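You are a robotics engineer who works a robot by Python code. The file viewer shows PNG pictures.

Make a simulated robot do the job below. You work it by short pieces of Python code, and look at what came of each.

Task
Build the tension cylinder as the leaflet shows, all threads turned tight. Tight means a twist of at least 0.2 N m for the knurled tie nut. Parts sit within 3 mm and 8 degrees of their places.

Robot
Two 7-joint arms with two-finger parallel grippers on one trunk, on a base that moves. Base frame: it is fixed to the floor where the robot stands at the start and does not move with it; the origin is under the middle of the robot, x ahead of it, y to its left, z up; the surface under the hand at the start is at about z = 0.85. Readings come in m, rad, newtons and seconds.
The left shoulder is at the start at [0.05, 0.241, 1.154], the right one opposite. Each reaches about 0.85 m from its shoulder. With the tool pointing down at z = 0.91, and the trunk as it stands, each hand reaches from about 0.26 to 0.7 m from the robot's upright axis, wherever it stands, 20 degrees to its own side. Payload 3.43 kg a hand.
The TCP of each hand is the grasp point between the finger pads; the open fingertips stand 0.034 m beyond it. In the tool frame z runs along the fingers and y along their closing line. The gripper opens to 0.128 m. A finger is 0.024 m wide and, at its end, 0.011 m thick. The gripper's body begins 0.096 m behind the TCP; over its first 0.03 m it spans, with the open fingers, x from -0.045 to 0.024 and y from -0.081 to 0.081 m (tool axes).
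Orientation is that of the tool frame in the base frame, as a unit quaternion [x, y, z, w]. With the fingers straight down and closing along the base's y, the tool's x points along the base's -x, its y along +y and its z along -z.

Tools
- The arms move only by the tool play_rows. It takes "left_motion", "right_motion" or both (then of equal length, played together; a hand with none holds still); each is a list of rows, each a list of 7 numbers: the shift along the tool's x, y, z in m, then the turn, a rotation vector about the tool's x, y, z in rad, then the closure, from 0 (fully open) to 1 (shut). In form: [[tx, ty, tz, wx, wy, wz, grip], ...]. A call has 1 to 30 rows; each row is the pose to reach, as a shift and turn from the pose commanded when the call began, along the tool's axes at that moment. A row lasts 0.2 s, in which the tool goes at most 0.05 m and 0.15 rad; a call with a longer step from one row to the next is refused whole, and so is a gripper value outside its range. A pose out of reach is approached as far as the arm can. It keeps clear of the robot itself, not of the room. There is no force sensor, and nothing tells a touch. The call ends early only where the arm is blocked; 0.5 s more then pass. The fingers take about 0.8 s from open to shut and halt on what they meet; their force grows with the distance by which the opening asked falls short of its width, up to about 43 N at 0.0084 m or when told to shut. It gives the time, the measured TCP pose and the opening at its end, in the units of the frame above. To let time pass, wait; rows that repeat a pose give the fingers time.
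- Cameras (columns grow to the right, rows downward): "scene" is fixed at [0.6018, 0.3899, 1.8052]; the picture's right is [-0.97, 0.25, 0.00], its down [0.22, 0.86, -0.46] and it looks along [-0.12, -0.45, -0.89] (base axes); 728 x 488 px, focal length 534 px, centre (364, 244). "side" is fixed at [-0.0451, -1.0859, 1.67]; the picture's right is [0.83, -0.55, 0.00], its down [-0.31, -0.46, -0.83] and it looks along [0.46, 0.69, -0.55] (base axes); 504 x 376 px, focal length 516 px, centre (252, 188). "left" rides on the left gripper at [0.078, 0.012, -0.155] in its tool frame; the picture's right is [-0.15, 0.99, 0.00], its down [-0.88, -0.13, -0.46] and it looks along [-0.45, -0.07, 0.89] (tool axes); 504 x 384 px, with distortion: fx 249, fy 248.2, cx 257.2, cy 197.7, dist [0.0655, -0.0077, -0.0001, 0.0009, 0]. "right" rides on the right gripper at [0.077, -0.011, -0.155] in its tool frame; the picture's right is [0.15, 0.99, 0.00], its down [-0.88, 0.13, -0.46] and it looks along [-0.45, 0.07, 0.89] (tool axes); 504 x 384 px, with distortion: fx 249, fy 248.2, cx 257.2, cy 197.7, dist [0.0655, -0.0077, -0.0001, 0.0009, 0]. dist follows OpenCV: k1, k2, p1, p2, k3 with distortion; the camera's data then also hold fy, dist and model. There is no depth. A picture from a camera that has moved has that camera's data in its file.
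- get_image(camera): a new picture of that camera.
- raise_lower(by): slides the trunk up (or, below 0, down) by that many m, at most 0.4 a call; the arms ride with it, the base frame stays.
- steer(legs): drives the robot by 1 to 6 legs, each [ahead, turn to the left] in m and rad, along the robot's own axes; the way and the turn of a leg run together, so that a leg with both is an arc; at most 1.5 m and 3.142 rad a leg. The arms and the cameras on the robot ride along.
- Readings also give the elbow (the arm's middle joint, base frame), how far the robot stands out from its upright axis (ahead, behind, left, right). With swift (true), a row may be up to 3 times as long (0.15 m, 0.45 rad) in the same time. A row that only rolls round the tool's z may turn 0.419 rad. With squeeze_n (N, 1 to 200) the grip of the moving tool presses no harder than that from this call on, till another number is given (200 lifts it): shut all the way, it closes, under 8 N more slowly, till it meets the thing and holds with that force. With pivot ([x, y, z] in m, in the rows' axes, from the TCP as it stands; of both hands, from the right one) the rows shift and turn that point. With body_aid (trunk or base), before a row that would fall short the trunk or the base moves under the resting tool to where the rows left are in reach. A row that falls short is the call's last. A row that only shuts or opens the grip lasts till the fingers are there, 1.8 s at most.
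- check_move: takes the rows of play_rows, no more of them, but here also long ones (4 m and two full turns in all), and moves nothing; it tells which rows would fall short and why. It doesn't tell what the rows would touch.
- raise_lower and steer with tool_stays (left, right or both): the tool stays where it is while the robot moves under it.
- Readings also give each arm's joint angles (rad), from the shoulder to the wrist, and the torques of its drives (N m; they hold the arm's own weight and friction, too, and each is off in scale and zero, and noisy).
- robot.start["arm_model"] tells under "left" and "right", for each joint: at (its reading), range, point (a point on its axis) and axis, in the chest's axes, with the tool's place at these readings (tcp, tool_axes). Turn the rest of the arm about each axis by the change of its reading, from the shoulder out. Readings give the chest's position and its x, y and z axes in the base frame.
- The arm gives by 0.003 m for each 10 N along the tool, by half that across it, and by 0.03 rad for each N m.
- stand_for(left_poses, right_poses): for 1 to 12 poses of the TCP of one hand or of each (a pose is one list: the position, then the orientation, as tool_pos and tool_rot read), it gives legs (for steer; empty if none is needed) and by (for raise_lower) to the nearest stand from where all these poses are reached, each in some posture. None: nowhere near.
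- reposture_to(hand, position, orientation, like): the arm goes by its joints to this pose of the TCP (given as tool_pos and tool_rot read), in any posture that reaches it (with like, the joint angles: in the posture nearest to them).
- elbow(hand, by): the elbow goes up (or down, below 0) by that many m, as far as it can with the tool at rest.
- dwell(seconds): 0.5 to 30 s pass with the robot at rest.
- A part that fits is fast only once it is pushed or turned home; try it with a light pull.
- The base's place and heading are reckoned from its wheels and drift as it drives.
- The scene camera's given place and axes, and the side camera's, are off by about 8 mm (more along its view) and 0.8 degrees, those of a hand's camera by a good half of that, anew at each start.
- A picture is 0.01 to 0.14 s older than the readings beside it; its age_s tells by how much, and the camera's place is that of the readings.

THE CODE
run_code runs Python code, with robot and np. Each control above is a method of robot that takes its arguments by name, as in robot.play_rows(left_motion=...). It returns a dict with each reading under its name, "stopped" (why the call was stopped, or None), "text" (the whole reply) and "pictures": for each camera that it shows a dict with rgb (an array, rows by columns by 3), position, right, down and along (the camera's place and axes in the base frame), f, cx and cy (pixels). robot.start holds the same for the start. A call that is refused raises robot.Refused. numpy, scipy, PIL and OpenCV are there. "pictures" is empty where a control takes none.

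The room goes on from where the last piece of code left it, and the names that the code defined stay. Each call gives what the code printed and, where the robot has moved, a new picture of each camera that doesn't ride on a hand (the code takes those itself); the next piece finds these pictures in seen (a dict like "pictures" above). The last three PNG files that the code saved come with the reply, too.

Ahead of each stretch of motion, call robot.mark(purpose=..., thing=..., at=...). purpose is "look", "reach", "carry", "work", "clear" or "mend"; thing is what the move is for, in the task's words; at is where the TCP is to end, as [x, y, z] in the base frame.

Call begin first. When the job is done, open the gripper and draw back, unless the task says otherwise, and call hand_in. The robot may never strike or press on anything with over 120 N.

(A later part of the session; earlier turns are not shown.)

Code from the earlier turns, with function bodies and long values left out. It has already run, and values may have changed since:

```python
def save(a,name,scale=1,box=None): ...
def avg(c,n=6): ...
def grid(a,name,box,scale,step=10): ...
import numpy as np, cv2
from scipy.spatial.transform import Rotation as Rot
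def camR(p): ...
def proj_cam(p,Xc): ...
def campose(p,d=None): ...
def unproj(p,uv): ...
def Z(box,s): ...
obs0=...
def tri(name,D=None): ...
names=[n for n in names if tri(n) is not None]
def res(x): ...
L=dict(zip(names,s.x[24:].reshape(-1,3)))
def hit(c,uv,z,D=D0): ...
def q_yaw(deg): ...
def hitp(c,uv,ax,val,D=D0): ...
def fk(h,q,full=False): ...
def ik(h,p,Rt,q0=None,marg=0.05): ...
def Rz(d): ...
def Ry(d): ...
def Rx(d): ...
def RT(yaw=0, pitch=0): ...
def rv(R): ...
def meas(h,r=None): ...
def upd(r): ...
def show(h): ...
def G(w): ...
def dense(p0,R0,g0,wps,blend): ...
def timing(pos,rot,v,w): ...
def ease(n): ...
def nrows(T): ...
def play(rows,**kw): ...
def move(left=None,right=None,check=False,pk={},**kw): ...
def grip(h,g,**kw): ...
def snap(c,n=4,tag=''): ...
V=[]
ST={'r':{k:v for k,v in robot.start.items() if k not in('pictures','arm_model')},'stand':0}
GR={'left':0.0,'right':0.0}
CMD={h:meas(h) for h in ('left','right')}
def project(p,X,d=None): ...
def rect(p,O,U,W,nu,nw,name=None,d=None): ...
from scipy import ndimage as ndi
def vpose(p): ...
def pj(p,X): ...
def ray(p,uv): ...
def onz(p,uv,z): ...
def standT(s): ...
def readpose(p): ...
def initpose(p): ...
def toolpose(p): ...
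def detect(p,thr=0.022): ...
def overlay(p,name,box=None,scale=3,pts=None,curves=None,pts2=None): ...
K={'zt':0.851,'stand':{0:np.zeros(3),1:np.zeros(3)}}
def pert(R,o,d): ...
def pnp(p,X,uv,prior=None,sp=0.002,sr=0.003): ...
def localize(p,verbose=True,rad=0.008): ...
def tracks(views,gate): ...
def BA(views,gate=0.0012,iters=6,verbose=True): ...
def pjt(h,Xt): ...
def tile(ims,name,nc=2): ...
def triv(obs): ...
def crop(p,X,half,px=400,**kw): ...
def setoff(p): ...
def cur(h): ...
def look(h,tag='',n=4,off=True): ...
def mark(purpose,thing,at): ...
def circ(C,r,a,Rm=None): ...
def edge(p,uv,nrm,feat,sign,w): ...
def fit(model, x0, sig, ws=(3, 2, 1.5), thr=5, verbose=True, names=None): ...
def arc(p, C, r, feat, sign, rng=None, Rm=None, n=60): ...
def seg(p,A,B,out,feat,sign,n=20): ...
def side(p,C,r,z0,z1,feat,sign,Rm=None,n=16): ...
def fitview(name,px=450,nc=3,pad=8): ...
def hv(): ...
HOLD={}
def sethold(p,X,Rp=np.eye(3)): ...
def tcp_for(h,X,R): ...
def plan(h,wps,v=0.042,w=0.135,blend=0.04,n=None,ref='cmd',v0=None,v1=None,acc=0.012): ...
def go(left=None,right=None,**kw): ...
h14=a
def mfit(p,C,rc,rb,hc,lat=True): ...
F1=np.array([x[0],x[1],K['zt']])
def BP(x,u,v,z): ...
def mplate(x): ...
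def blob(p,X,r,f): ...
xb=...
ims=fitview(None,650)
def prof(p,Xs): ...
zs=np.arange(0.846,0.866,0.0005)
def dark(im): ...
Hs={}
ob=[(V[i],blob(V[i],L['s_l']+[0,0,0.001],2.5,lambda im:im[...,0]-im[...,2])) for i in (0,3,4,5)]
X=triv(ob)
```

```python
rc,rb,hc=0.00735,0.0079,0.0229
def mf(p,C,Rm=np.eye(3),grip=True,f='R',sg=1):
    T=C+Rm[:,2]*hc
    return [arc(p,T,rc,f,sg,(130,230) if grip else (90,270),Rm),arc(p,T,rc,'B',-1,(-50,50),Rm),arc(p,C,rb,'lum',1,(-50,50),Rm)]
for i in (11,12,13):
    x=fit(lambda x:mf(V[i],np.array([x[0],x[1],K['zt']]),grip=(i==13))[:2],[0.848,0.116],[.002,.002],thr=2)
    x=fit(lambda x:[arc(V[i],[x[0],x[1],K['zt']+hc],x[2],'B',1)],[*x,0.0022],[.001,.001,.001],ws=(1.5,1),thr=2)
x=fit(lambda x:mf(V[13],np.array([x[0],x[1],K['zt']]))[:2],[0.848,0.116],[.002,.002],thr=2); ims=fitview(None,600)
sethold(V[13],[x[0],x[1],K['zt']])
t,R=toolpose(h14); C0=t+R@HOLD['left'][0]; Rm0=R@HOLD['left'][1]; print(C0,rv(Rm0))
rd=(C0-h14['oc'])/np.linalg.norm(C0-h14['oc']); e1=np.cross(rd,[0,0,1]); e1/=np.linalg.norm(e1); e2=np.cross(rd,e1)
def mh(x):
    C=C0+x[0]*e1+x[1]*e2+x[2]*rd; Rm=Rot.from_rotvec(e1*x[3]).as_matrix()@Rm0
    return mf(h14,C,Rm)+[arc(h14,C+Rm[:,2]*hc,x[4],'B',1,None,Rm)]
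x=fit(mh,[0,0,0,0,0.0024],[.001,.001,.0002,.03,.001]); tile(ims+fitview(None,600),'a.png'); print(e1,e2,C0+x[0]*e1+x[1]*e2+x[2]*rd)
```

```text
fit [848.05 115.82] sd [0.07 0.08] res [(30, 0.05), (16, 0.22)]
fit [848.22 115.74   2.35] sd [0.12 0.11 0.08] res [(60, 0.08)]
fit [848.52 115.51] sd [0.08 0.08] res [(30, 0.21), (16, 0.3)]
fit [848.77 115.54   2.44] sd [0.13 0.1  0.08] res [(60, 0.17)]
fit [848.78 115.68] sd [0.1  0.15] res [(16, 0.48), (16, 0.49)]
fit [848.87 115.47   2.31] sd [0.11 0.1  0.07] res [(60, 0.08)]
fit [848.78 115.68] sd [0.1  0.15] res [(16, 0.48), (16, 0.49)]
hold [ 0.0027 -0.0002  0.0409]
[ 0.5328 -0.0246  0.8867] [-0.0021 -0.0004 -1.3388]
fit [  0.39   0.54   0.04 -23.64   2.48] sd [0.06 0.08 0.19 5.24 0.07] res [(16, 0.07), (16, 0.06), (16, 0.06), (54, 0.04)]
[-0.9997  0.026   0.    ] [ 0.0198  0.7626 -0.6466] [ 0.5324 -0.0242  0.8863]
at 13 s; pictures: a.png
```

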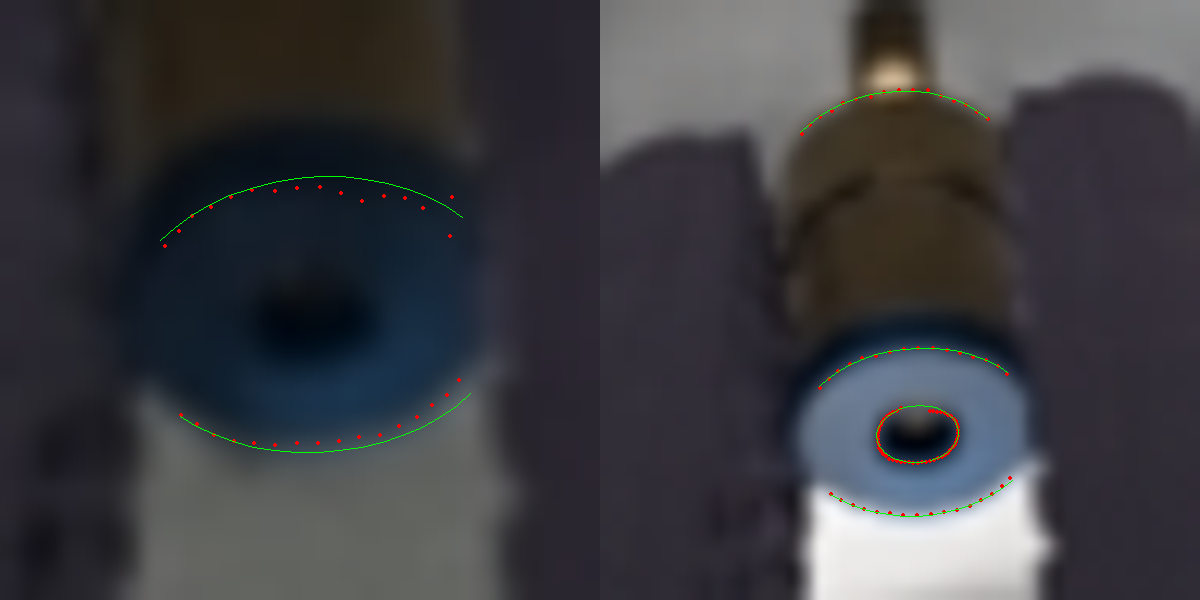

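```python
hc=0.0236
sethold(h14,[0.5324,-0.0239,0.8867]); SL=np.array([0.5323,-0.0310,0.8606])
t,R=toolpose(h14); Rs=R
tg=tcp_for('left',SL+[0,0,0.0115],Rs)
mark('carry','fitting',tg)
go(left=[(tg+[0,0,0.008],Rs),(tg,Rs)],v=0.008,blend=0.004); show('left')
a=look('left','fit2 near')
t,R=toolpose(a); print('foot',t+R@HOLD['left'][0])
x=fit(lambda x:[arc(a,[x[0],x[1],0.8606],0.00288,'lum',1,(-70,70))],SL[:2],[.002,.002]); fitview('b.png',600,pad=25)
def force(h,r1,r0):
    q=np.array(r1[h+'_joint angles']); t,R,pts,ax=fk(h,q,True); tip=t+R[:,2]*0.03
    J=np.cross(ax,tip-pts); dt=np.array(r1[h+'_joint torques'])-np.array(r0[h+'_joint torques']); w=np.array([1,1,1,1,2,2,0.])
    return -np.linalg.lstsq(J*w[:,None],dt*w,rcond=None)[0]
print(force('left',V[8]['r'],V[12]['r']))
```

```text
hold [ 0.0033 -0.0005  0.0407]
left t 14.2 p [ 0.5322 -0.0198  0.9122] ypr [-86.89 -20.05   0.11] w 0.0149 q [1.576, 0.44, -1.655, 1.885, 1.573, -1.145, -0.075] tau [13.61, 0.25, 6.56, 1.86, -0.22, 0.29, 0.23]
   meas-cmd mm [2.78 0.16 0.4 ] mrad [-3.2  3.3  2.1] base [0.1319, -0.0017, -0.001] chest [0.1302, -0.0009, 1.1583]
view 15 left n 69 / 99 med px 0.15 vs reading mm [-0.13  0.13 -0.41] mrad [ 1.  -0.6  1.3]
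  tool [ 0.5325 -0.0196  0.9117] ypr [-86.86 -19.92   0.19] off mm [ 3.06  0.41 -0.11] mrad [-1.   2.1  3. ]
foot [ 0.5327 -0.0303  0.8723]
fit [532.51 -30.83] sd [0.17 0.14] res [(23, 0.09)]
[-9.5595  2.7939 26.421 ]
at 14 s; pictures: scene, side, b.png
```

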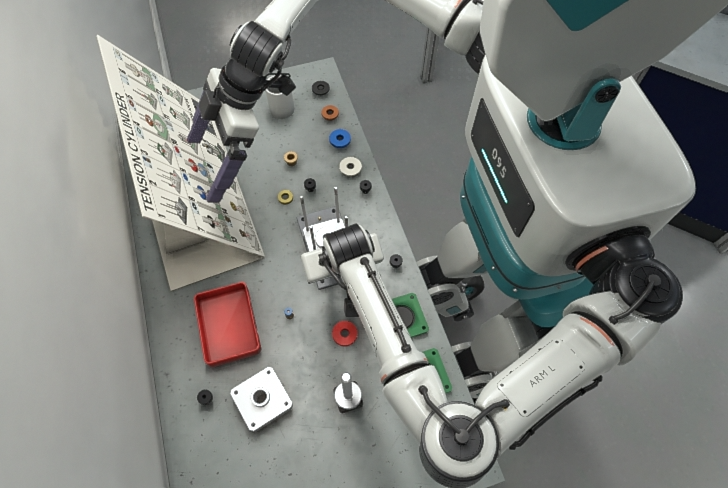

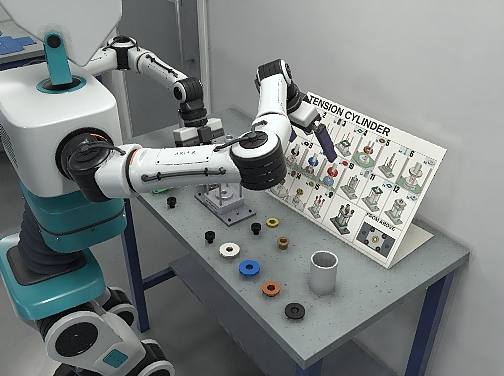

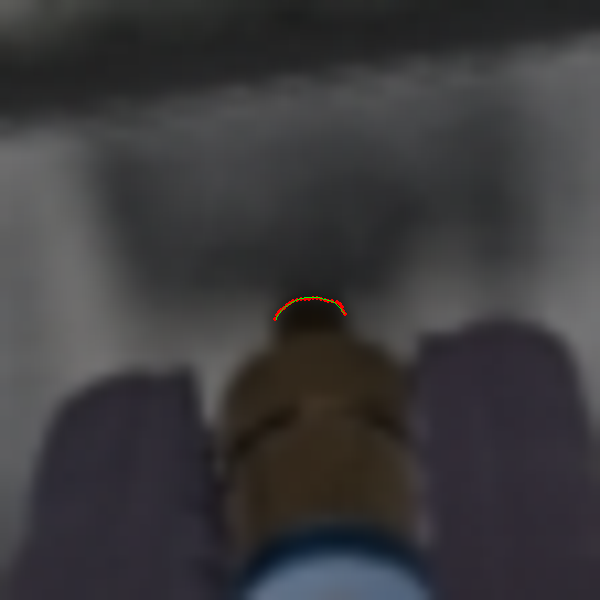

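```python
r0=ST['r']; t,R=toolpose(a); SL=np.array([0.5325,-0.0309,0.8606])
tg=tcp_for('left',SL+[0,0,-0.004],R)
mark('work','fitting',tcp_for('left',SL,R))
go(left=[(tcp_for('left',SL+[0,0,0.009],R),R),(tg,R)],v=0.004,blend=0.001); show('left')
b=look('left','fit2 press',off=False); t,R1=toolpose(b); print('foot',t+R1@HOLD['left'][0],'F',force('left',ST['r'],r0))
tile([crop(p,t+R1@HOLD['left'][0]+[0,0,0.01],0.03,650) for p in (a,b)],'a.png')
```

```text
left t 15.3 p [ 0.5304 -0.0205  0.8992] ypr [-86.92 -20.05   0.28] w 0.0149 q [1.553, 0.438, -1.669, 1.881, 1.543, -1.126, -0.075] tau [11.21, 1.0, 4.21, 1.96, -0.17, -0.24, 0.19]
   meas-cmd mm [1.18 0.06 3.07] mrad [-3.2  0.5  2.5] base [0.1319, -0.0017, -0.001] chest [0.1297, -0.0008, 1.1584]
view 16 left n 65 / 95 med px 0.17 vs reading mm [0.83 0.43 0.44] mrad [-0.4 -0.5 -0. ]
foot [ 0.5323 -0.0312  0.8606] F [ 0.2264 -0.6125  5.7834]
at 15 s; pictures: scene, side, a.png
```

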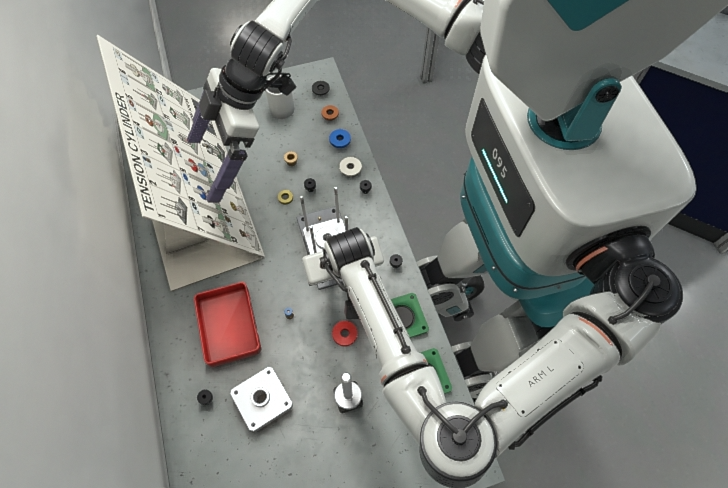

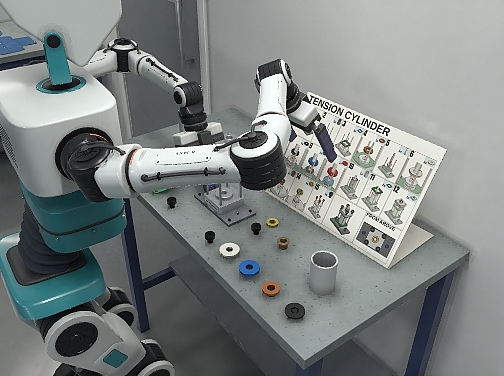

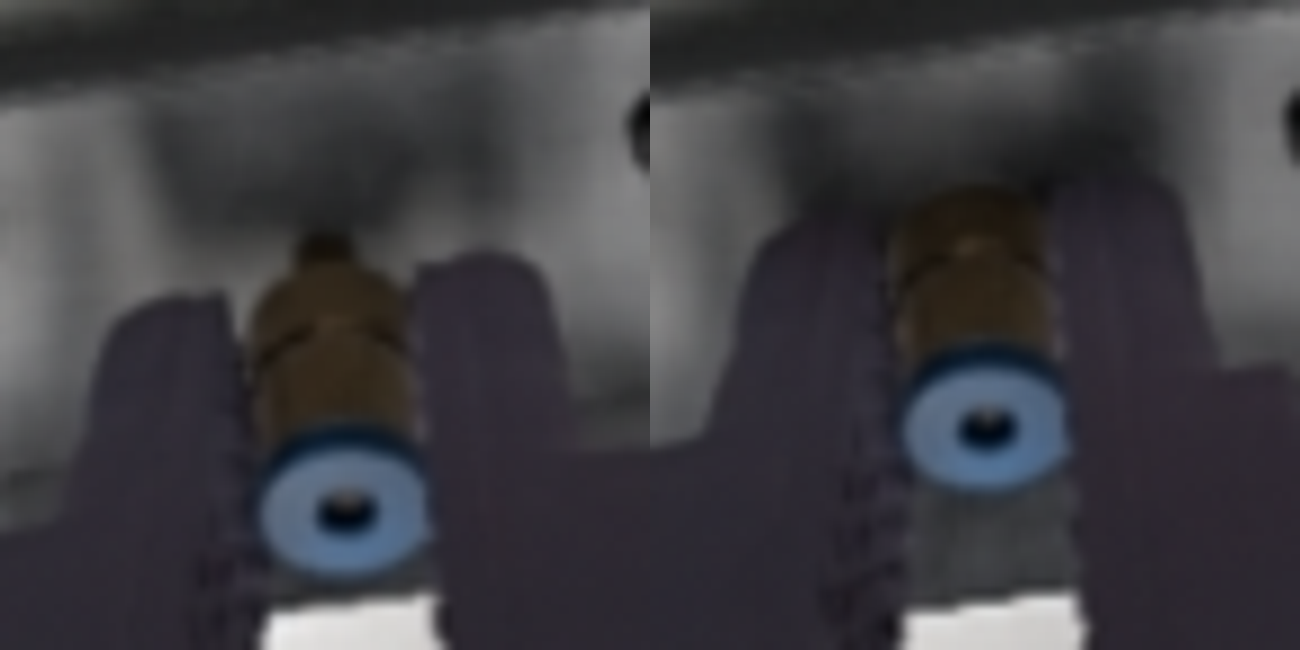

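```python
def rel(h,d,g=None,n=2,**kw):
    R=CMD[h][1]; d=R.T@np.array(d,float); g=GR[h] if g is None else g
    return play({h:[[*(float(x) for x in d*(k+1)/n),0,0,0,float(g)] for k in range(n)]},**kw)
def held(p): 
    t,R=toolpose(p); return t+R@HOLD[p['cam']][0]
rel('left',[0,0,-0.009],n=3); show('left')
c=look('left','fit2 press2',off=False); print('foot',held(c),'F',force('left',ST['r'],r0))
for p in (a,b,c):
    x=fit(lambda x:[arc(p,[x[0],-0.0309,x[1]],0.00245,'B',1)],[0.5324,held(p)[2]+hc],[.002,.002],ws=(2,1))
tile([crop(p,held(p)+[0,0,0.01],0.03,650) for p in (b,c)],'a.png')
```

```text
left t 16.0 p [ 0.5303 -0.0202  0.8989] ypr [-86.9  -20.55   0.59] w 0.0149 q [1.546, 0.445, -1.667, 1.885, 1.536, -1.117, -0.077] tau [5.38, 0.31, -1.42, 1.29, -0.7, -0.69, 0.19]
   meas-cmd mm [ 1.08  0.36 11.77] mrad [-11.6  -5.1   4.9] base [0.1319, -0.0017, -0.001] chest [0.1297, 0.0004, 1.1591]
view 17 left n 63 / 93 med px 0.15 vs reading mm [0.3  0.13 0.44] mrad [-0.1 -0.2 -0.5]
foot [ 0.5323 -0.0313  0.8605] F [-1.9727  3.9067 23.6921]
fit [532.75 894.99] sd [0.09 0.12] res [(57, 0.05)]
fit [532.3  884.36] sd [0.09 0.11] res [(57, 0.03)]
fit [532.15 884.44] sd [0.09 0.1 ] res [(60, 0.04)]
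at 16 s; pictures: scene, side, a.png
```

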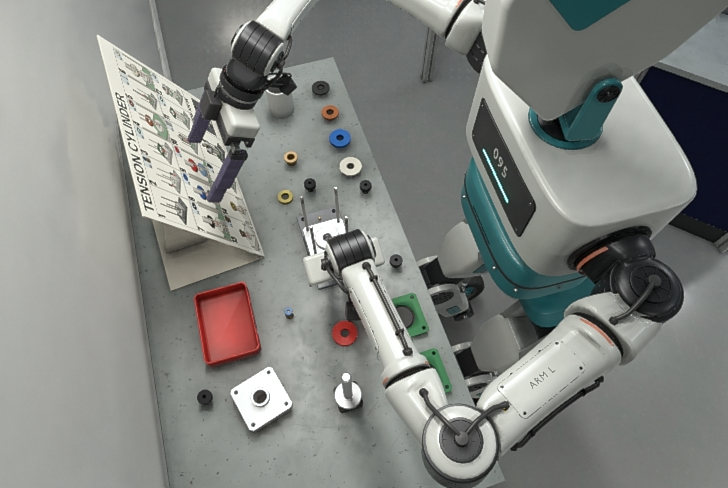

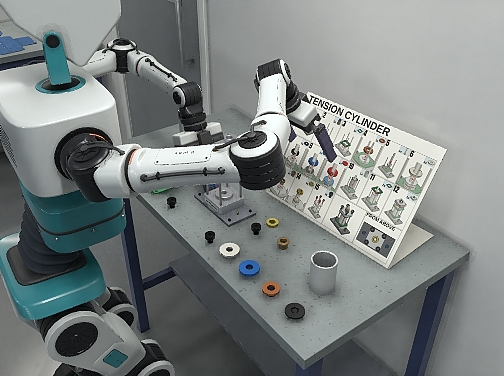

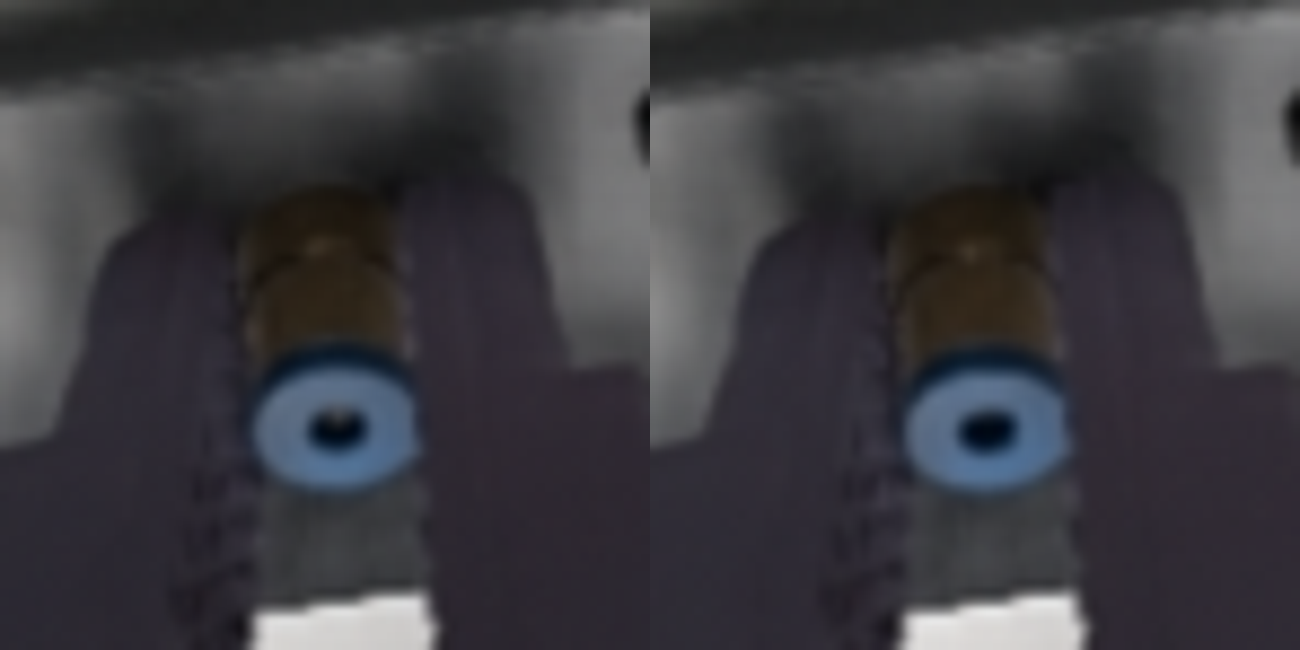

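```python
rel('left',[0,0,0.016],n=4); show('left')
d=look('left','fit2 pull',off=False); print('foot',held(d),'F',force('left',ST['r'],r0))
x=fit(lambda x:[arc(d,[x[0],-0.0309,x[1]],0.00245,'B',1)],[0.5324,held(d)[2]+hc],[.002,.002],ws=(2,1))
```

```text
left t 17.0 p [ 0.5304 -0.0206  0.899 ] ypr [-86.83 -19.8    0.19] w 0.0149 q [1.552, 0.438, -1.663, 1.887, 1.541, -1.133, -0.07] tau [16.03, 0.42, 8.53, 2.69, 0.48, 0.05, 0.25]
   meas-cmd mm [ 1.18 -0.04 -4.13] mrad [1.2 2.2 3.7] base [0.132, -0.0018, -0.001] chest [0.1314, -0.0026, 1.158]
view 18 left n 63 / 95 med px 0.18 vs reading mm [-0.15  0.76  0.07] mrad [-2.8 -1.5  0.6]
foot [ 0.5323 -0.0313  0.8605] F [ 2.9339 -3.574  -8.6236]
fit [532.26 884.46] sd [0.09 0.1 ] res [(60, 0.04)]
at 17 s; pictures: scene, side
```

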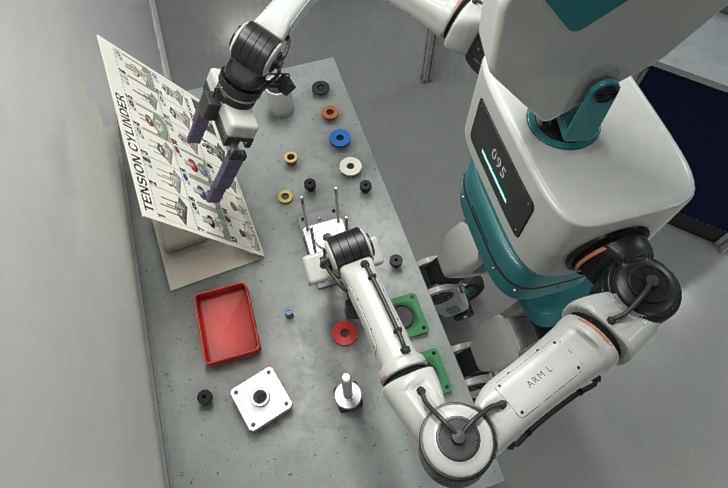

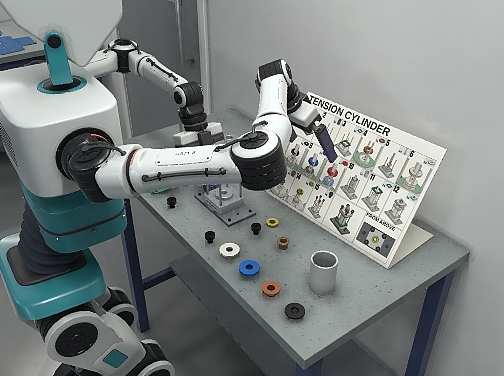

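```python
setoff(a)
p0,R0=cur('left')
mark('clear','fitting',p0-0.05*R0[:,2])
Rc_=CMD['left'][1]; dd=Rc_.T@np.array([0,0,-0.003])
play({'left':[[*map(float,dd),0,0,0,1.0],[*map(float,dd),0,0,0,G(0.036)],[*map(float,dd),0,0,0,G(0.036)]]}); show('left')
G1=np.mean([L['g1_'+k] for k in ('nl','nr','fl','fr')],0); G2=np.mean([L['g2_'+k] for k in ('nl','nr','fl','fr')],0); print(G1,G2)
p0,R0=cur('left')
WL=[(p0-0.055*R0[:,2],R0,G(0.036)),([0.47,0.06,0.975],RT(-87,6),G(0.1)),([G1[0],G1[1],0.945],RT(-87,0),G(0.1))]
Rf=RT(-60,-12); tipf=np.array([F1[0],F1[1],0.866])+Rf[:,2]*(0.866-0.857)/np.cos(np.radians(12)); pf=tipf-0.034*Rf[:,2]
GR['right']=G(0.036)
WR=[([0.655,-0.15,1.10],RT(-15,15)),([0.655,-0.01,1.05],RT(-50,-6)),(pf-0.05*Rf[:,2],Rf,None,0.025)]
_=go(left=WL,right=WR,check=True)
```

```text
tool [ 0.5325 -0.0196  0.9117] ypr [-86.86 -19.92   0.19] off mm [ 3.06  0.41 -0.11] mrad [-1.   2.1  3. ]
left t 18.1 p [ 0.5303 -0.0205  0.8992] ypr [-86.84 -19.72   0.27] w 0.0359 q [1.55, 0.436, -1.663, 1.883, 1.541, -1.134, -0.07] tau [14.2, 0.24, 6.6, 1.95, -0.17, 0.27, 0.2]
   meas-cmd mm [ 1.08  0.06 -0.93] mrad [2.6 0.9 3.9] base [0.1319, -0.0017, -0.001] chest [0.1292, -0.0008, 1.1586]
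[0.4362 0.0914 0.8627] [0.4306 0.2063 0.8627]
16 rows every row is in reach
at 18 s; pictures: scene, side
```

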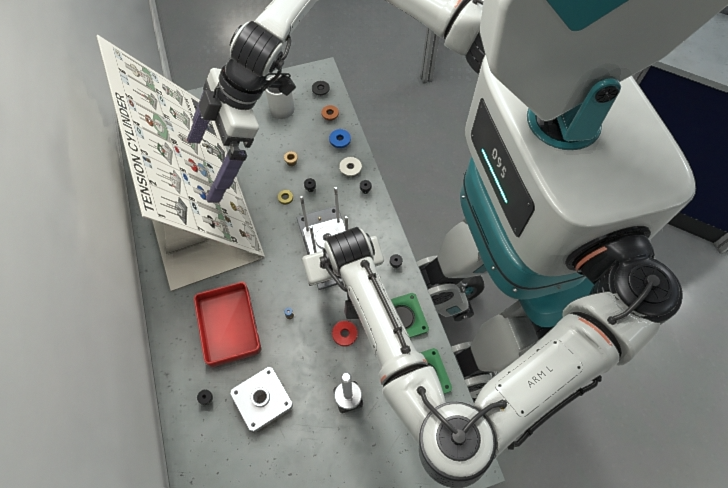

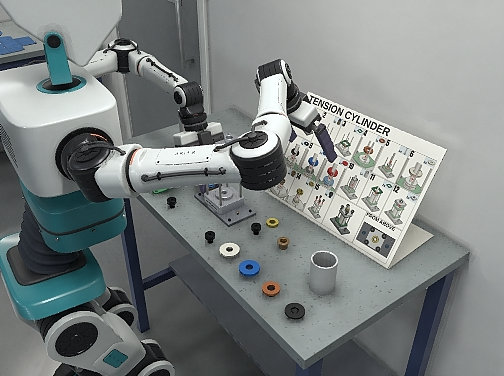

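```python
lib7=r'''
def move(left=None,right=None,check=False,pk={},delay={},**kw):
    W={h:x for h,x in (('left',left),('right',right)) if x is not None}
    rows={h:[[0.,0,0,0,0,0,GR[h]]]*delay.get(h,0)+plan(h,W[h],**kw) for h in W}
    n=max(len(x) for x in rows.values()); ln={h:len(rows[h]) for h in W}
    rows={h:x+[x[-1]]*(n-len(x)) for h,x in rows.items()}
    assert n<=30,ln
    txt=robot.check_move(**{h+'_motion':rows[h] for h in rows})['text']
    if check or 'every row is in reach' not in txt: print(ln,'rows',txt)
    if check: return rows
    assert 'every row is in reach' in txt
    return play(rows,**pk)
'''
open('lib7.py','w').write(lib7); exec(lib7)
mark('reach','fitting',pf-0.05*Rf[:,2])
go(left=WL,right=WR); show('left'); show('right')
a=look('left','g1 hover'); b=look('right','fit1 hover')
save(a['rgb'],'l.png',2); save(b['rgb'],'r.png',2)
```

```text
left t 21.8 p [0.434  0.0905 0.9468] ypr [-87.     0.16   0.  ] w 0.0997 q [1.777, 0.562, -1.682, 2.26, 1.705, -1.463, 0.162] tau [11.45, 0.42, 5.14, 0.98, -0.18, -0.09, 0.23]
   meas-cmd mm [ 0.83 -0.54  1.69] mrad [1.8 2.2 3. ] base [0.1319, -0.0017, -0.001] chest [0.1309, -0.0002, 1.1601]
right t 21.8 p [0.6484 0.0162 0.9376] ypr [-59.9   11.69   0.29] w 0.0357 q [1.621, 0.14, -1.628, 1.127, -1.323, 1.454, -1.121] tau [16.31, 0.5, 5.62, -0.4, 0.17, -0.18, 0.11]
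   meas-cmd mm [ 0.94  0.58 -1.77] mrad [-3.6 -3.1  3.3] base [0.1319, -0.0017, -0.001] chest [0.1309, -0.0002, 1.1601]
view 19 left n 29 / 45 med px 0.17 vs reading mm [ 0.28  0.39 -0.28] mrad [0.7 1.6 0.7]
  tool [0.4351 0.0911 0.9469] ypr [-86.97   0.2   -0.14] off mm [1.92 0.11 1.76] mrad [2.3 4.8 3.6]
view 20 right n 58 / 77 med px 0.20 vs reading mm [ 1.21 -0.56  0.36] mrad [ 0.4  1.9 -1.9]
  tool [0.6491 0.0158 0.9378] ypr [-60.11  11.73   0.18] off mm [ 1.62  0.16 -1.53] mrad [-3.8 -1.2  0.2]
at 22 s; pictures: scene, side, l.png, r.png
```

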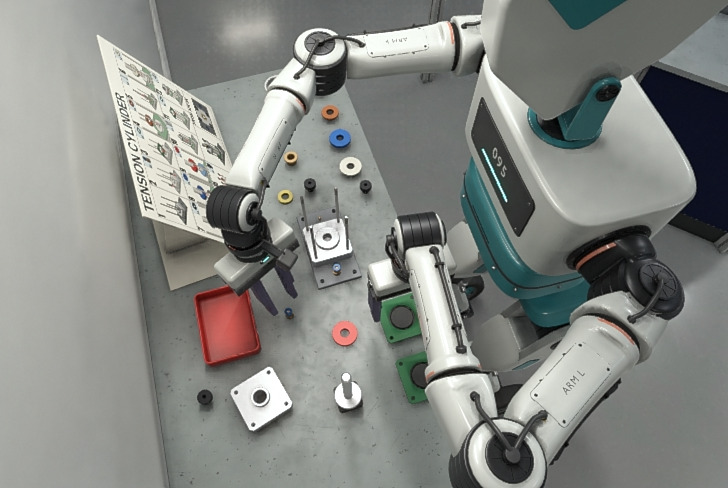

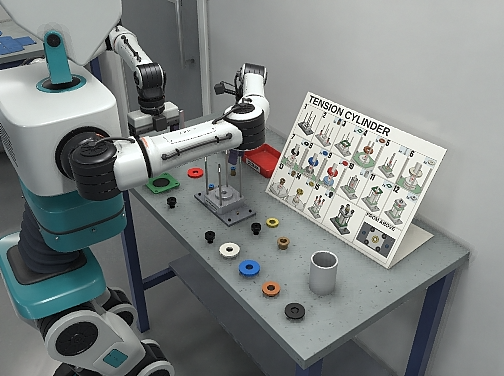

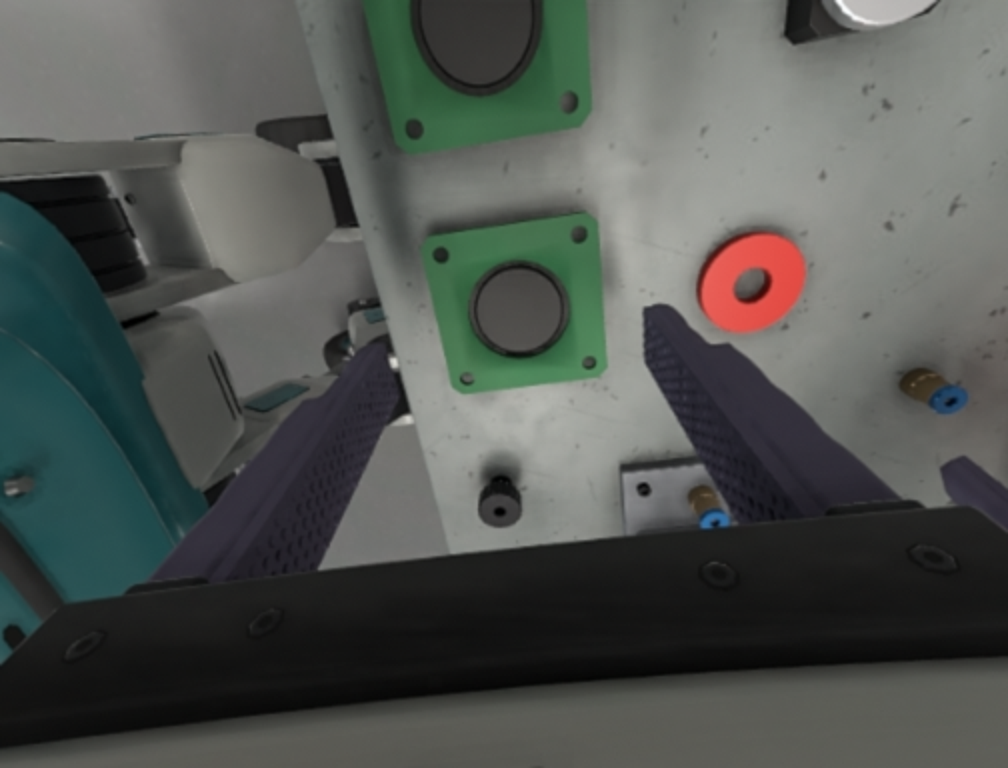

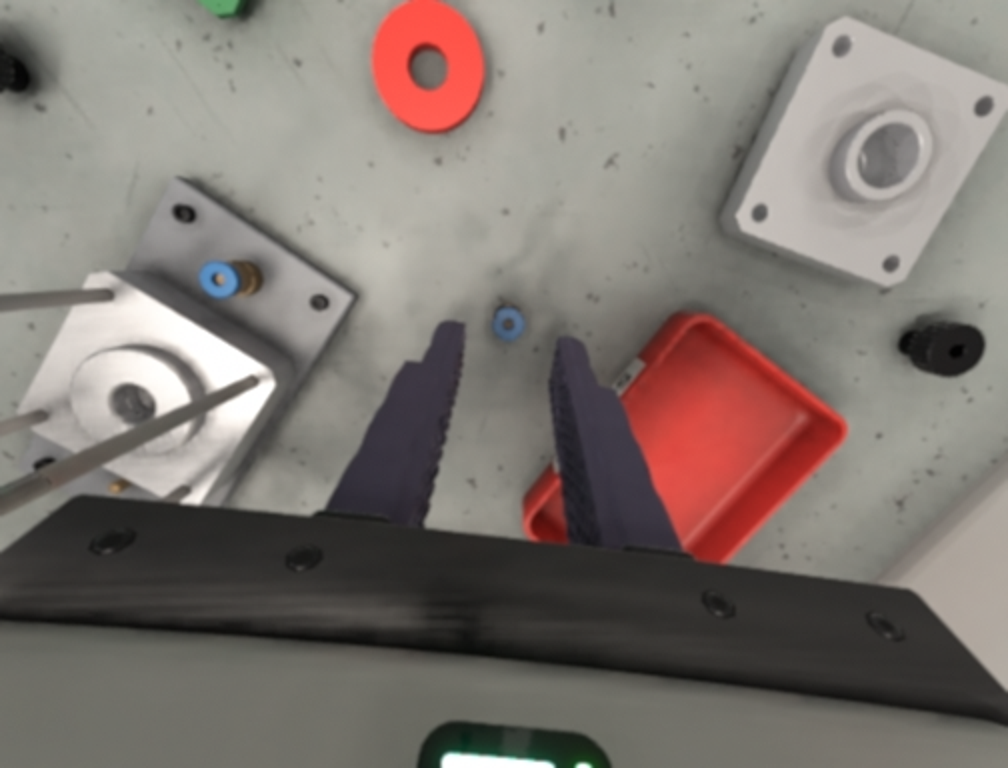

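```python
BA(hv()); BA(hv()); setoff(a); setoff(b)
def relm():
    for n in names:
        L[n]=triv([(V[i],np.array(obs0[c][n])) for i,c in enumerate(['scene','side','left','right']) if n in obs0[c]])
relm()
def mfit1(x):
    C=np.array([x[0],x[1],K['zt']]); T=C+[0,0,x[2]]
    return [arc(p,T,x[3],'R',1,(100,260)) for p in (V[14],V[15],V[19])]+[arc(b,T,x[4],'blue',-1)]+[arc(p,T,x[5],'B',1) for p in (V[14],V[15],V[19])]+[arc(p,C,x[6],'B',1,(-80,80)) for p in (V[14],V[15],V[19])]
x=fit(mfit1,[*F1[:2],0.0236,0.0073,0.0073,0.0024,0.0079],[.002,.002,.002,.001,.001,.001,.001]); F1=np.array([x[0],x[1],K['zt']]); hc=x[2]
tipf=np.array([F1[0],F1[1],0.866])+Rf[:,2]*(0.866-0.8575)/np.cos(np.radians(12)); pf=tipf-0.034*Rf[:,2]
mark('reach','fitting',pf)
go(right=[(pf,Rf)],v=0.015); show('right')
c=look('right','fit1 pre'); t,R=toolpose(c)
x=fit(lambda x:[arc(c,[x[0],x[1],K['zt']+hc],x[2],'blue',-1)],[*F1[:2],0.0073],[.002,.002,.001]); print('in tool',R.T@(np.array([x[0],x[1],0.866])-t),'tip',t+0.034*R[:,2])
save(c['rgb'],'r.png',2); fitview('a.png',600)
```

```text
pts 487 med err [0.1  0.1  0.1  0.07 0.08 0.09 0.09 0.1  0.08 0.09 0.08 0.09 0.11 0.09] zt 0.8511 +-0.63 {0: array([ 0.0011, -0.0006,  0.0017]), 1: array([0., 0., 0.])} fg [0.0115 0.0645 0.0317]
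left [ 0.0742  0.0114 -0.1524] sd [0.24 0.16 0.56 0.47 0.61 0.59] rot [ 3.4 -1.7  1.2]
right [ 0.0776 -0.0077 -0.1579] sd [0.31 0.21 0.61 0.78 0.67 0.8 ] rot [3.9 2.7 1.4]
pts 487 med err [0.1  0.1  0.1  0.07 0.08 0.09 0.09 0.1  0.08 0.09 0.08 0.09 0.11 0.09] zt 0.8511 +-0.63 {0: array([ 0.0011, -0.0006,  0.0017]), 1: array([0., 0., 0.])} fg [0.0115 0.0645 0.0317]
left [ 0.0742  0.0114 -0.1524] sd [0.24 0.16 0.56 0.47 0.61 0.59] rot [ 3.4 -1.7  1.2]
right [ 0.0776 -0.0077 -0.1579] sd [0.31 0.21 0.61 0.78 0.67 0.8 ] rot [3.9 2.7 1.4]
  tool [0.4347 0.0911 0.9465] ypr [-86.98   0.17  -0.12] off mm [1.52 0.01 1.41] mrad [1.9 4.3 3.4]
  tool [0.6486 0.0158 0.9377] ypr [-60.05  11.68   0.22] off mm [ 1.19  0.16 -1.69] mrad [-4.3 -2.2  1. ]
fit [640.36  29.    23.19   7.36   7.44   2.39   7.75] sd [0.06 0.04 0.1  0.04 0.05 0.03 0.05] res [(26, 0.14), (26, 0.08), (26, 0.09), (60, 0.23), (57, 0.12), (60, 0.13), (56, 0.36), (26, 0.11), (26, 0.08), (26, 0.17)]
right t 23.0 p [0.6439 0.0245 0.8936] ypr [-60.    12.04  -0.05] w 0.0357 q [1.543, 0.117, -1.67, 1.115, -1.36, 1.374, -1.124] tau [15.92, -0.16, 5.17, 0.0, 0.13, -0.17, 0.1]
   meas-cmd mm [2.09 0.22 1.15] mrad [-4.2 -1.1  1.3] base [0.1319, -0.0018, -0.001] chest [0.1308, -0.0011, 1.166]
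view 21 right n 39 / 46 med px 0.14 vs reading mm [-0.11  0.17 -0.34] mrad [-0.3  1.1 -0.9]
  tool [0.6433 0.0246 0.8929] ypr [-60.08  12.06  -0.12] off mm [1.47 0.28 0.4 ] mrad [-4.4  0.1  0. ]
fit [639.96  29.27   7.59] sd [0.06 0.06 0.04] res [(60, 0.18)]
in tool [ 0.     -0.0005  0.0275] tip [0.6397 0.0307 0.8596]
at 23 s; pictures: scene, side, r.png, a.png
```

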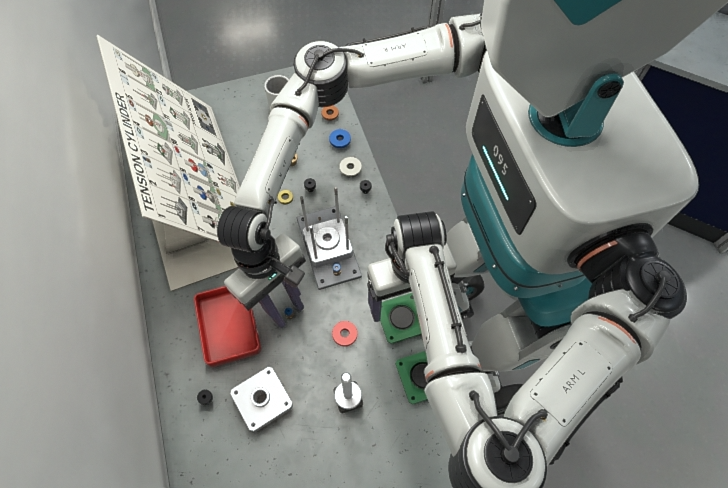

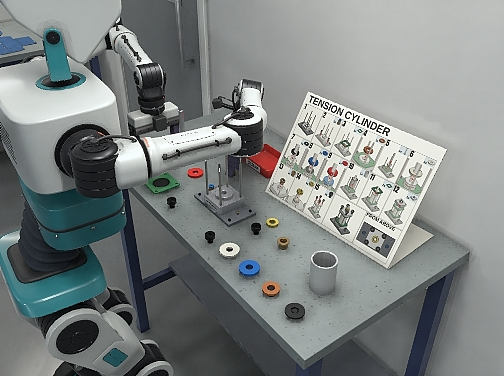

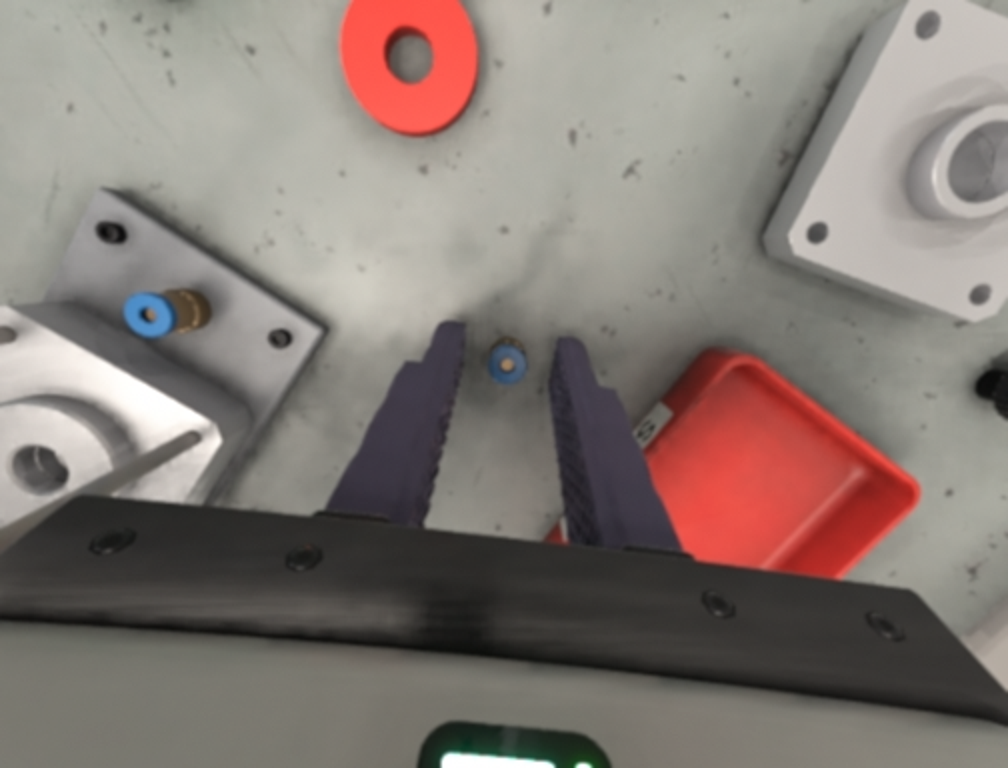

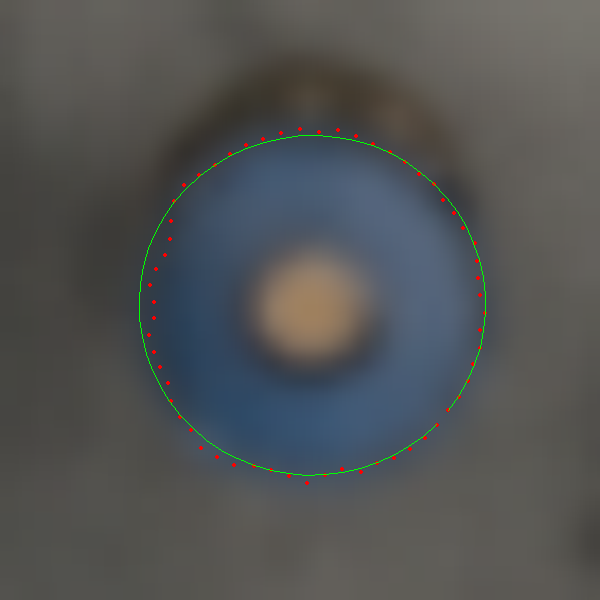

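```python
def close(h,d=(0,0,0),**kw):
    d=[float(v) for v in d]; g=GR[h]
    if np.linalg.norm(d)>1e-5: r=play({h:[d+[0,0,0,g],d+[0,0,0,1.0]]},**kw)
    else: r=grip(h,1.0,**kw)
    print('width',r[h+'_gripper_width'],'t',r['t']); return r
close('right',[0,-0.0005,0.002])
g1=look('right','fit1 grip')
def mtop(p,T): return [arc(p,T,0.0074,'blue',-1,(-45,45)),arc(p,T,0.0074,'blue',-1,(135,225)),arc(p,T,0.0024,'blue',1)]
x=fit(lambda x:mtop(g1,[x[0],x[1],K['zt']+hc]),F1[:2],[.002,.002]); fitview('b.png',500)
sethold(g1,[x[0],x[1],K['zt']]); t,R=toolpose(g1)
Rs=Rz(-27)@R; SR=np.array([0.5384,-0.1560,K['zt']+0.010])
hov=tcp_for('right',SR+[0.0007,-0.015,0.026],Rs)
W=[(t+[0,0,0.085],R),([0.64,-0.10,0.99],Rz(-15)@R),([0.61,-0.20,0.985],Rs),(hov+[0.003,-0.012,0.03],Rs),(hov,Rs,None,0.015)]
if 0.012<ST['r']['right_gripper_width']<0.018:
    mark('carry','fitting',hov); go(right=W); show('right')
    a=look('right','fit1 hover2'); save(a['rgb'],'r.png',2); crop(a,SR+[0,-0.005,0.015],0.035,900).save('a.png')
```

```text
width 0.0148 t 23.9
view 22 right n 41 / 48 med px 0.13 vs reading mm [0.17 0.51 0.17] mrad [-0.6  1.4  0.5]
  tool [0.6419 0.0237 0.8906] ypr [-60.09  12.02  -0.14] off mm [ 0.78 -0.67  0.14] mrad [-5.2  0.1 -0. ]
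fit [639.05  28.54] sd [0.07 0.06] res [(15, 0.55), (13, 0.47), (60, 0.04)]
hold [-0.0027 -0.      0.0398]
right t 26.9 p [ 0.5404 -0.1759  0.9254] ypr [-87.08  12.26  -0.09] w 0.0148 q [1.621, 0.93, -1.663, 1.998, -1.449, 1.332, -0.574] tau [10.95, -0.69, 5.64, -0.05, 0.06, -0.3, 0.1]
   meas-cmd mm [ 1.69  0.03 -1.1 ] mrad [-1.  -0.5  0.1] base [0.1319, -0.0018, -0.001] chest [0.129, -0.0013, 1.1665]
view 23 right n 70 / 78 med px 0.15 vs reading mm [ 0.84 -0.27  0.25] mrad [ 0.7  0.9 -0.2]
  tool [ 0.5409 -0.1762  0.9261] ypr [-87.05  12.23  -0.1 ] off mm [ 2.2  -0.25 -0.36] mrad [-1.5 -0.4  0.5]
at 27 s; pictures: scene, side, b.png, r.png, a.png
```

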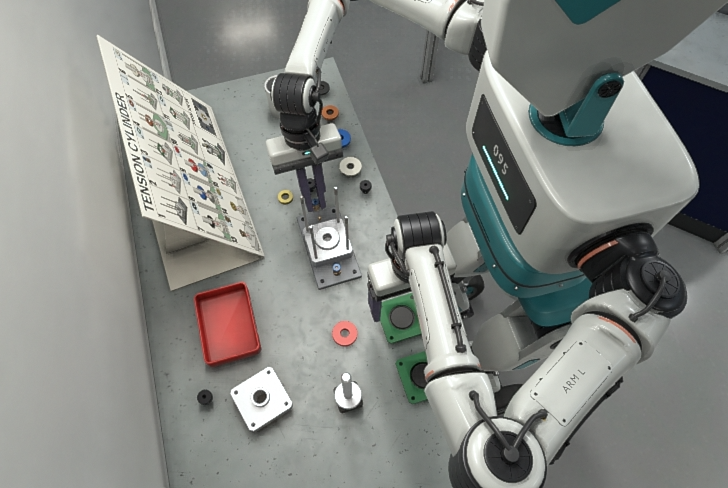

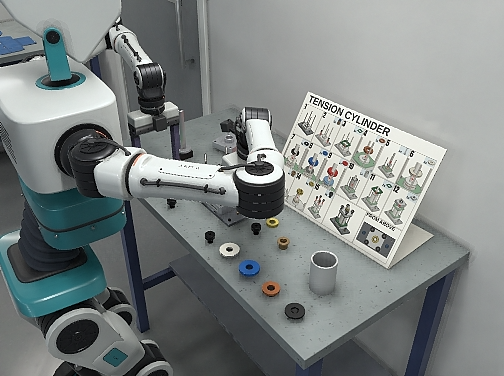

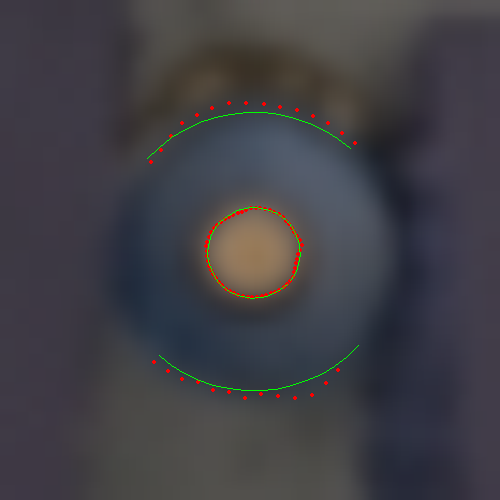

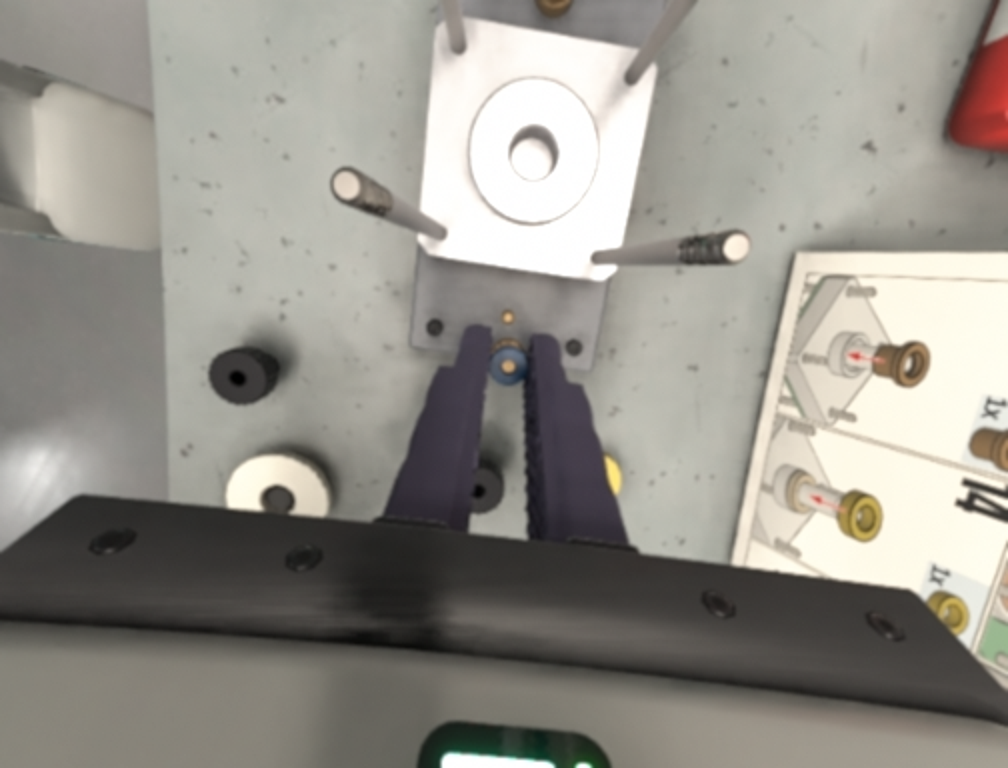

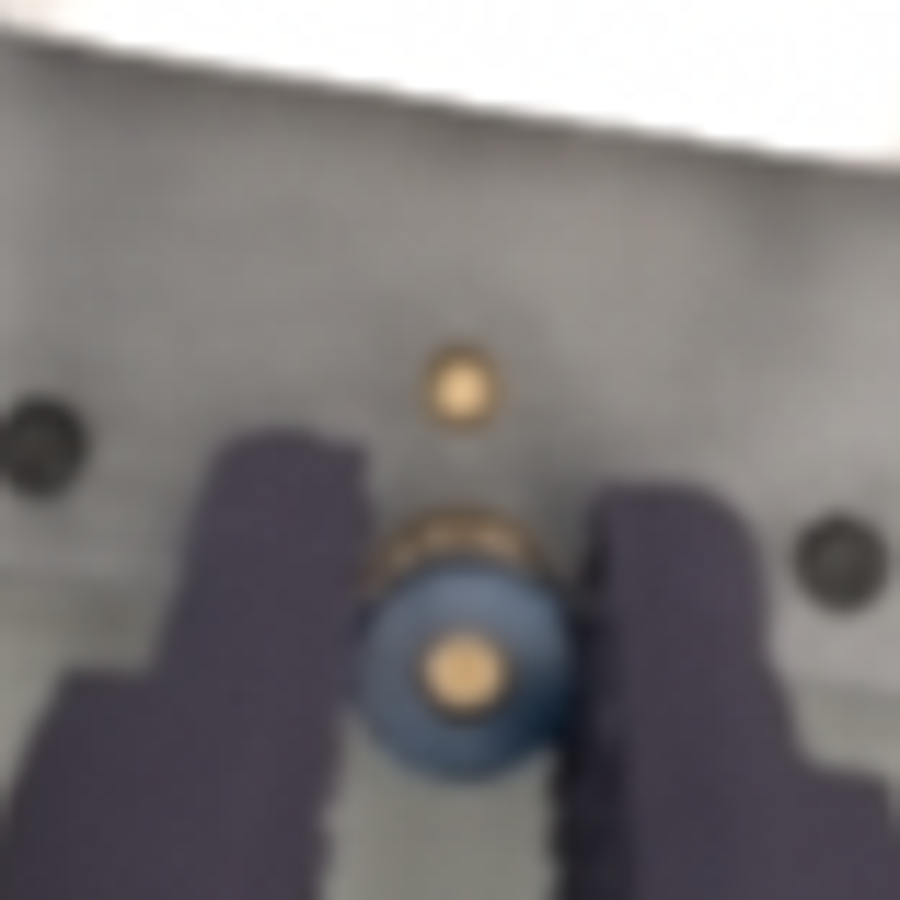

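```python
BA(hv()); setoff(a); zt=K['zt']
u=blob(a,SR+[0,0,0.008],3.5,lambda im:im[...,0]-im[...,2]); print(onz(a,u,zt+0.017)); u=blob(a,SR+[0,0,0.008],3.0,lambda im:im[...,0]); print(onz(a,u,zt+0.018))
SR=np.r_[onz(a,u,zt+0.018)[0][:2],zt+0.010]
sethold(g1,[*onz(g1,pj(g1,held(g1)),zt)[0][:2],zt]); C0=held(a); print(C0)
x=fit(lambda x:[arc(a,[x[0],x[1],C0[2]+hc],x[2],'R',1,(130,230)),arc(a,[x[0],x[1],C0[2]+hc],x[2],'blue',-1,(-50,50)),arc(a,[x[0],x[1],C0[2]+hc],x[2],'B',-1,(240,300)),arc(a,[x[0],x[1],C0[2]],x[3],'B',1,(-50,50)),arc(a,[x[0],x[1],C0[2]+hc-0.0015],x[4],'R',-1)],[*C0[:2],0.0074,0.0078,0.0023],[.002,.002,.0002,.0002,.0005],ws=(1.5,1,1)); fitview('a.png',600)
```

```text
pts 497 med err [0.06 0.08 0.09 0.09 0.09 0.08 0.09 0.08 0.09 0.1  0.07 0.07 0.08 0.09] zt 0.8511 +-0.52 {0: array([ 0.0012, -0.0005,  0.0017]), 1: array([0., 0., 0.])} fg [0.0115 0.0646 0.032 ]
left [ 0.0743  0.0114 -0.1524] sd [0.23 0.16 0.48 0.44 0.57 0.56] rot [ 3.6 -1.8  1.6]
right [ 0.0777 -0.0076 -0.1579] sd [0.26 0.18 0.52 0.65 0.54 0.71] rot [4.1 2.7 1.8]
  tool [ 0.5407 -0.1761  0.9261] ypr [-87.04  12.2   -0.05] off mm [ 2.03 -0.21 -0.37] mrad [-2.  -1.3  0.5]
[[ 0.538  -0.1563  0.8681]]
[[ 0.5379 -0.1562  0.8691]]
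hold [-0.0027 -0.      0.0398]
[ 0.5404 -0.1704  0.8866]
fit [ 540.26 -170.48    7.51    7.94    2.28] sd [0.06 0.05 0.05 0.08 0.07] res [(15, 0.12), (16, 0.38), (9, 0.66), (15, 0.12), (60, 0.23)]
at 27 s; pictures: a.png
```

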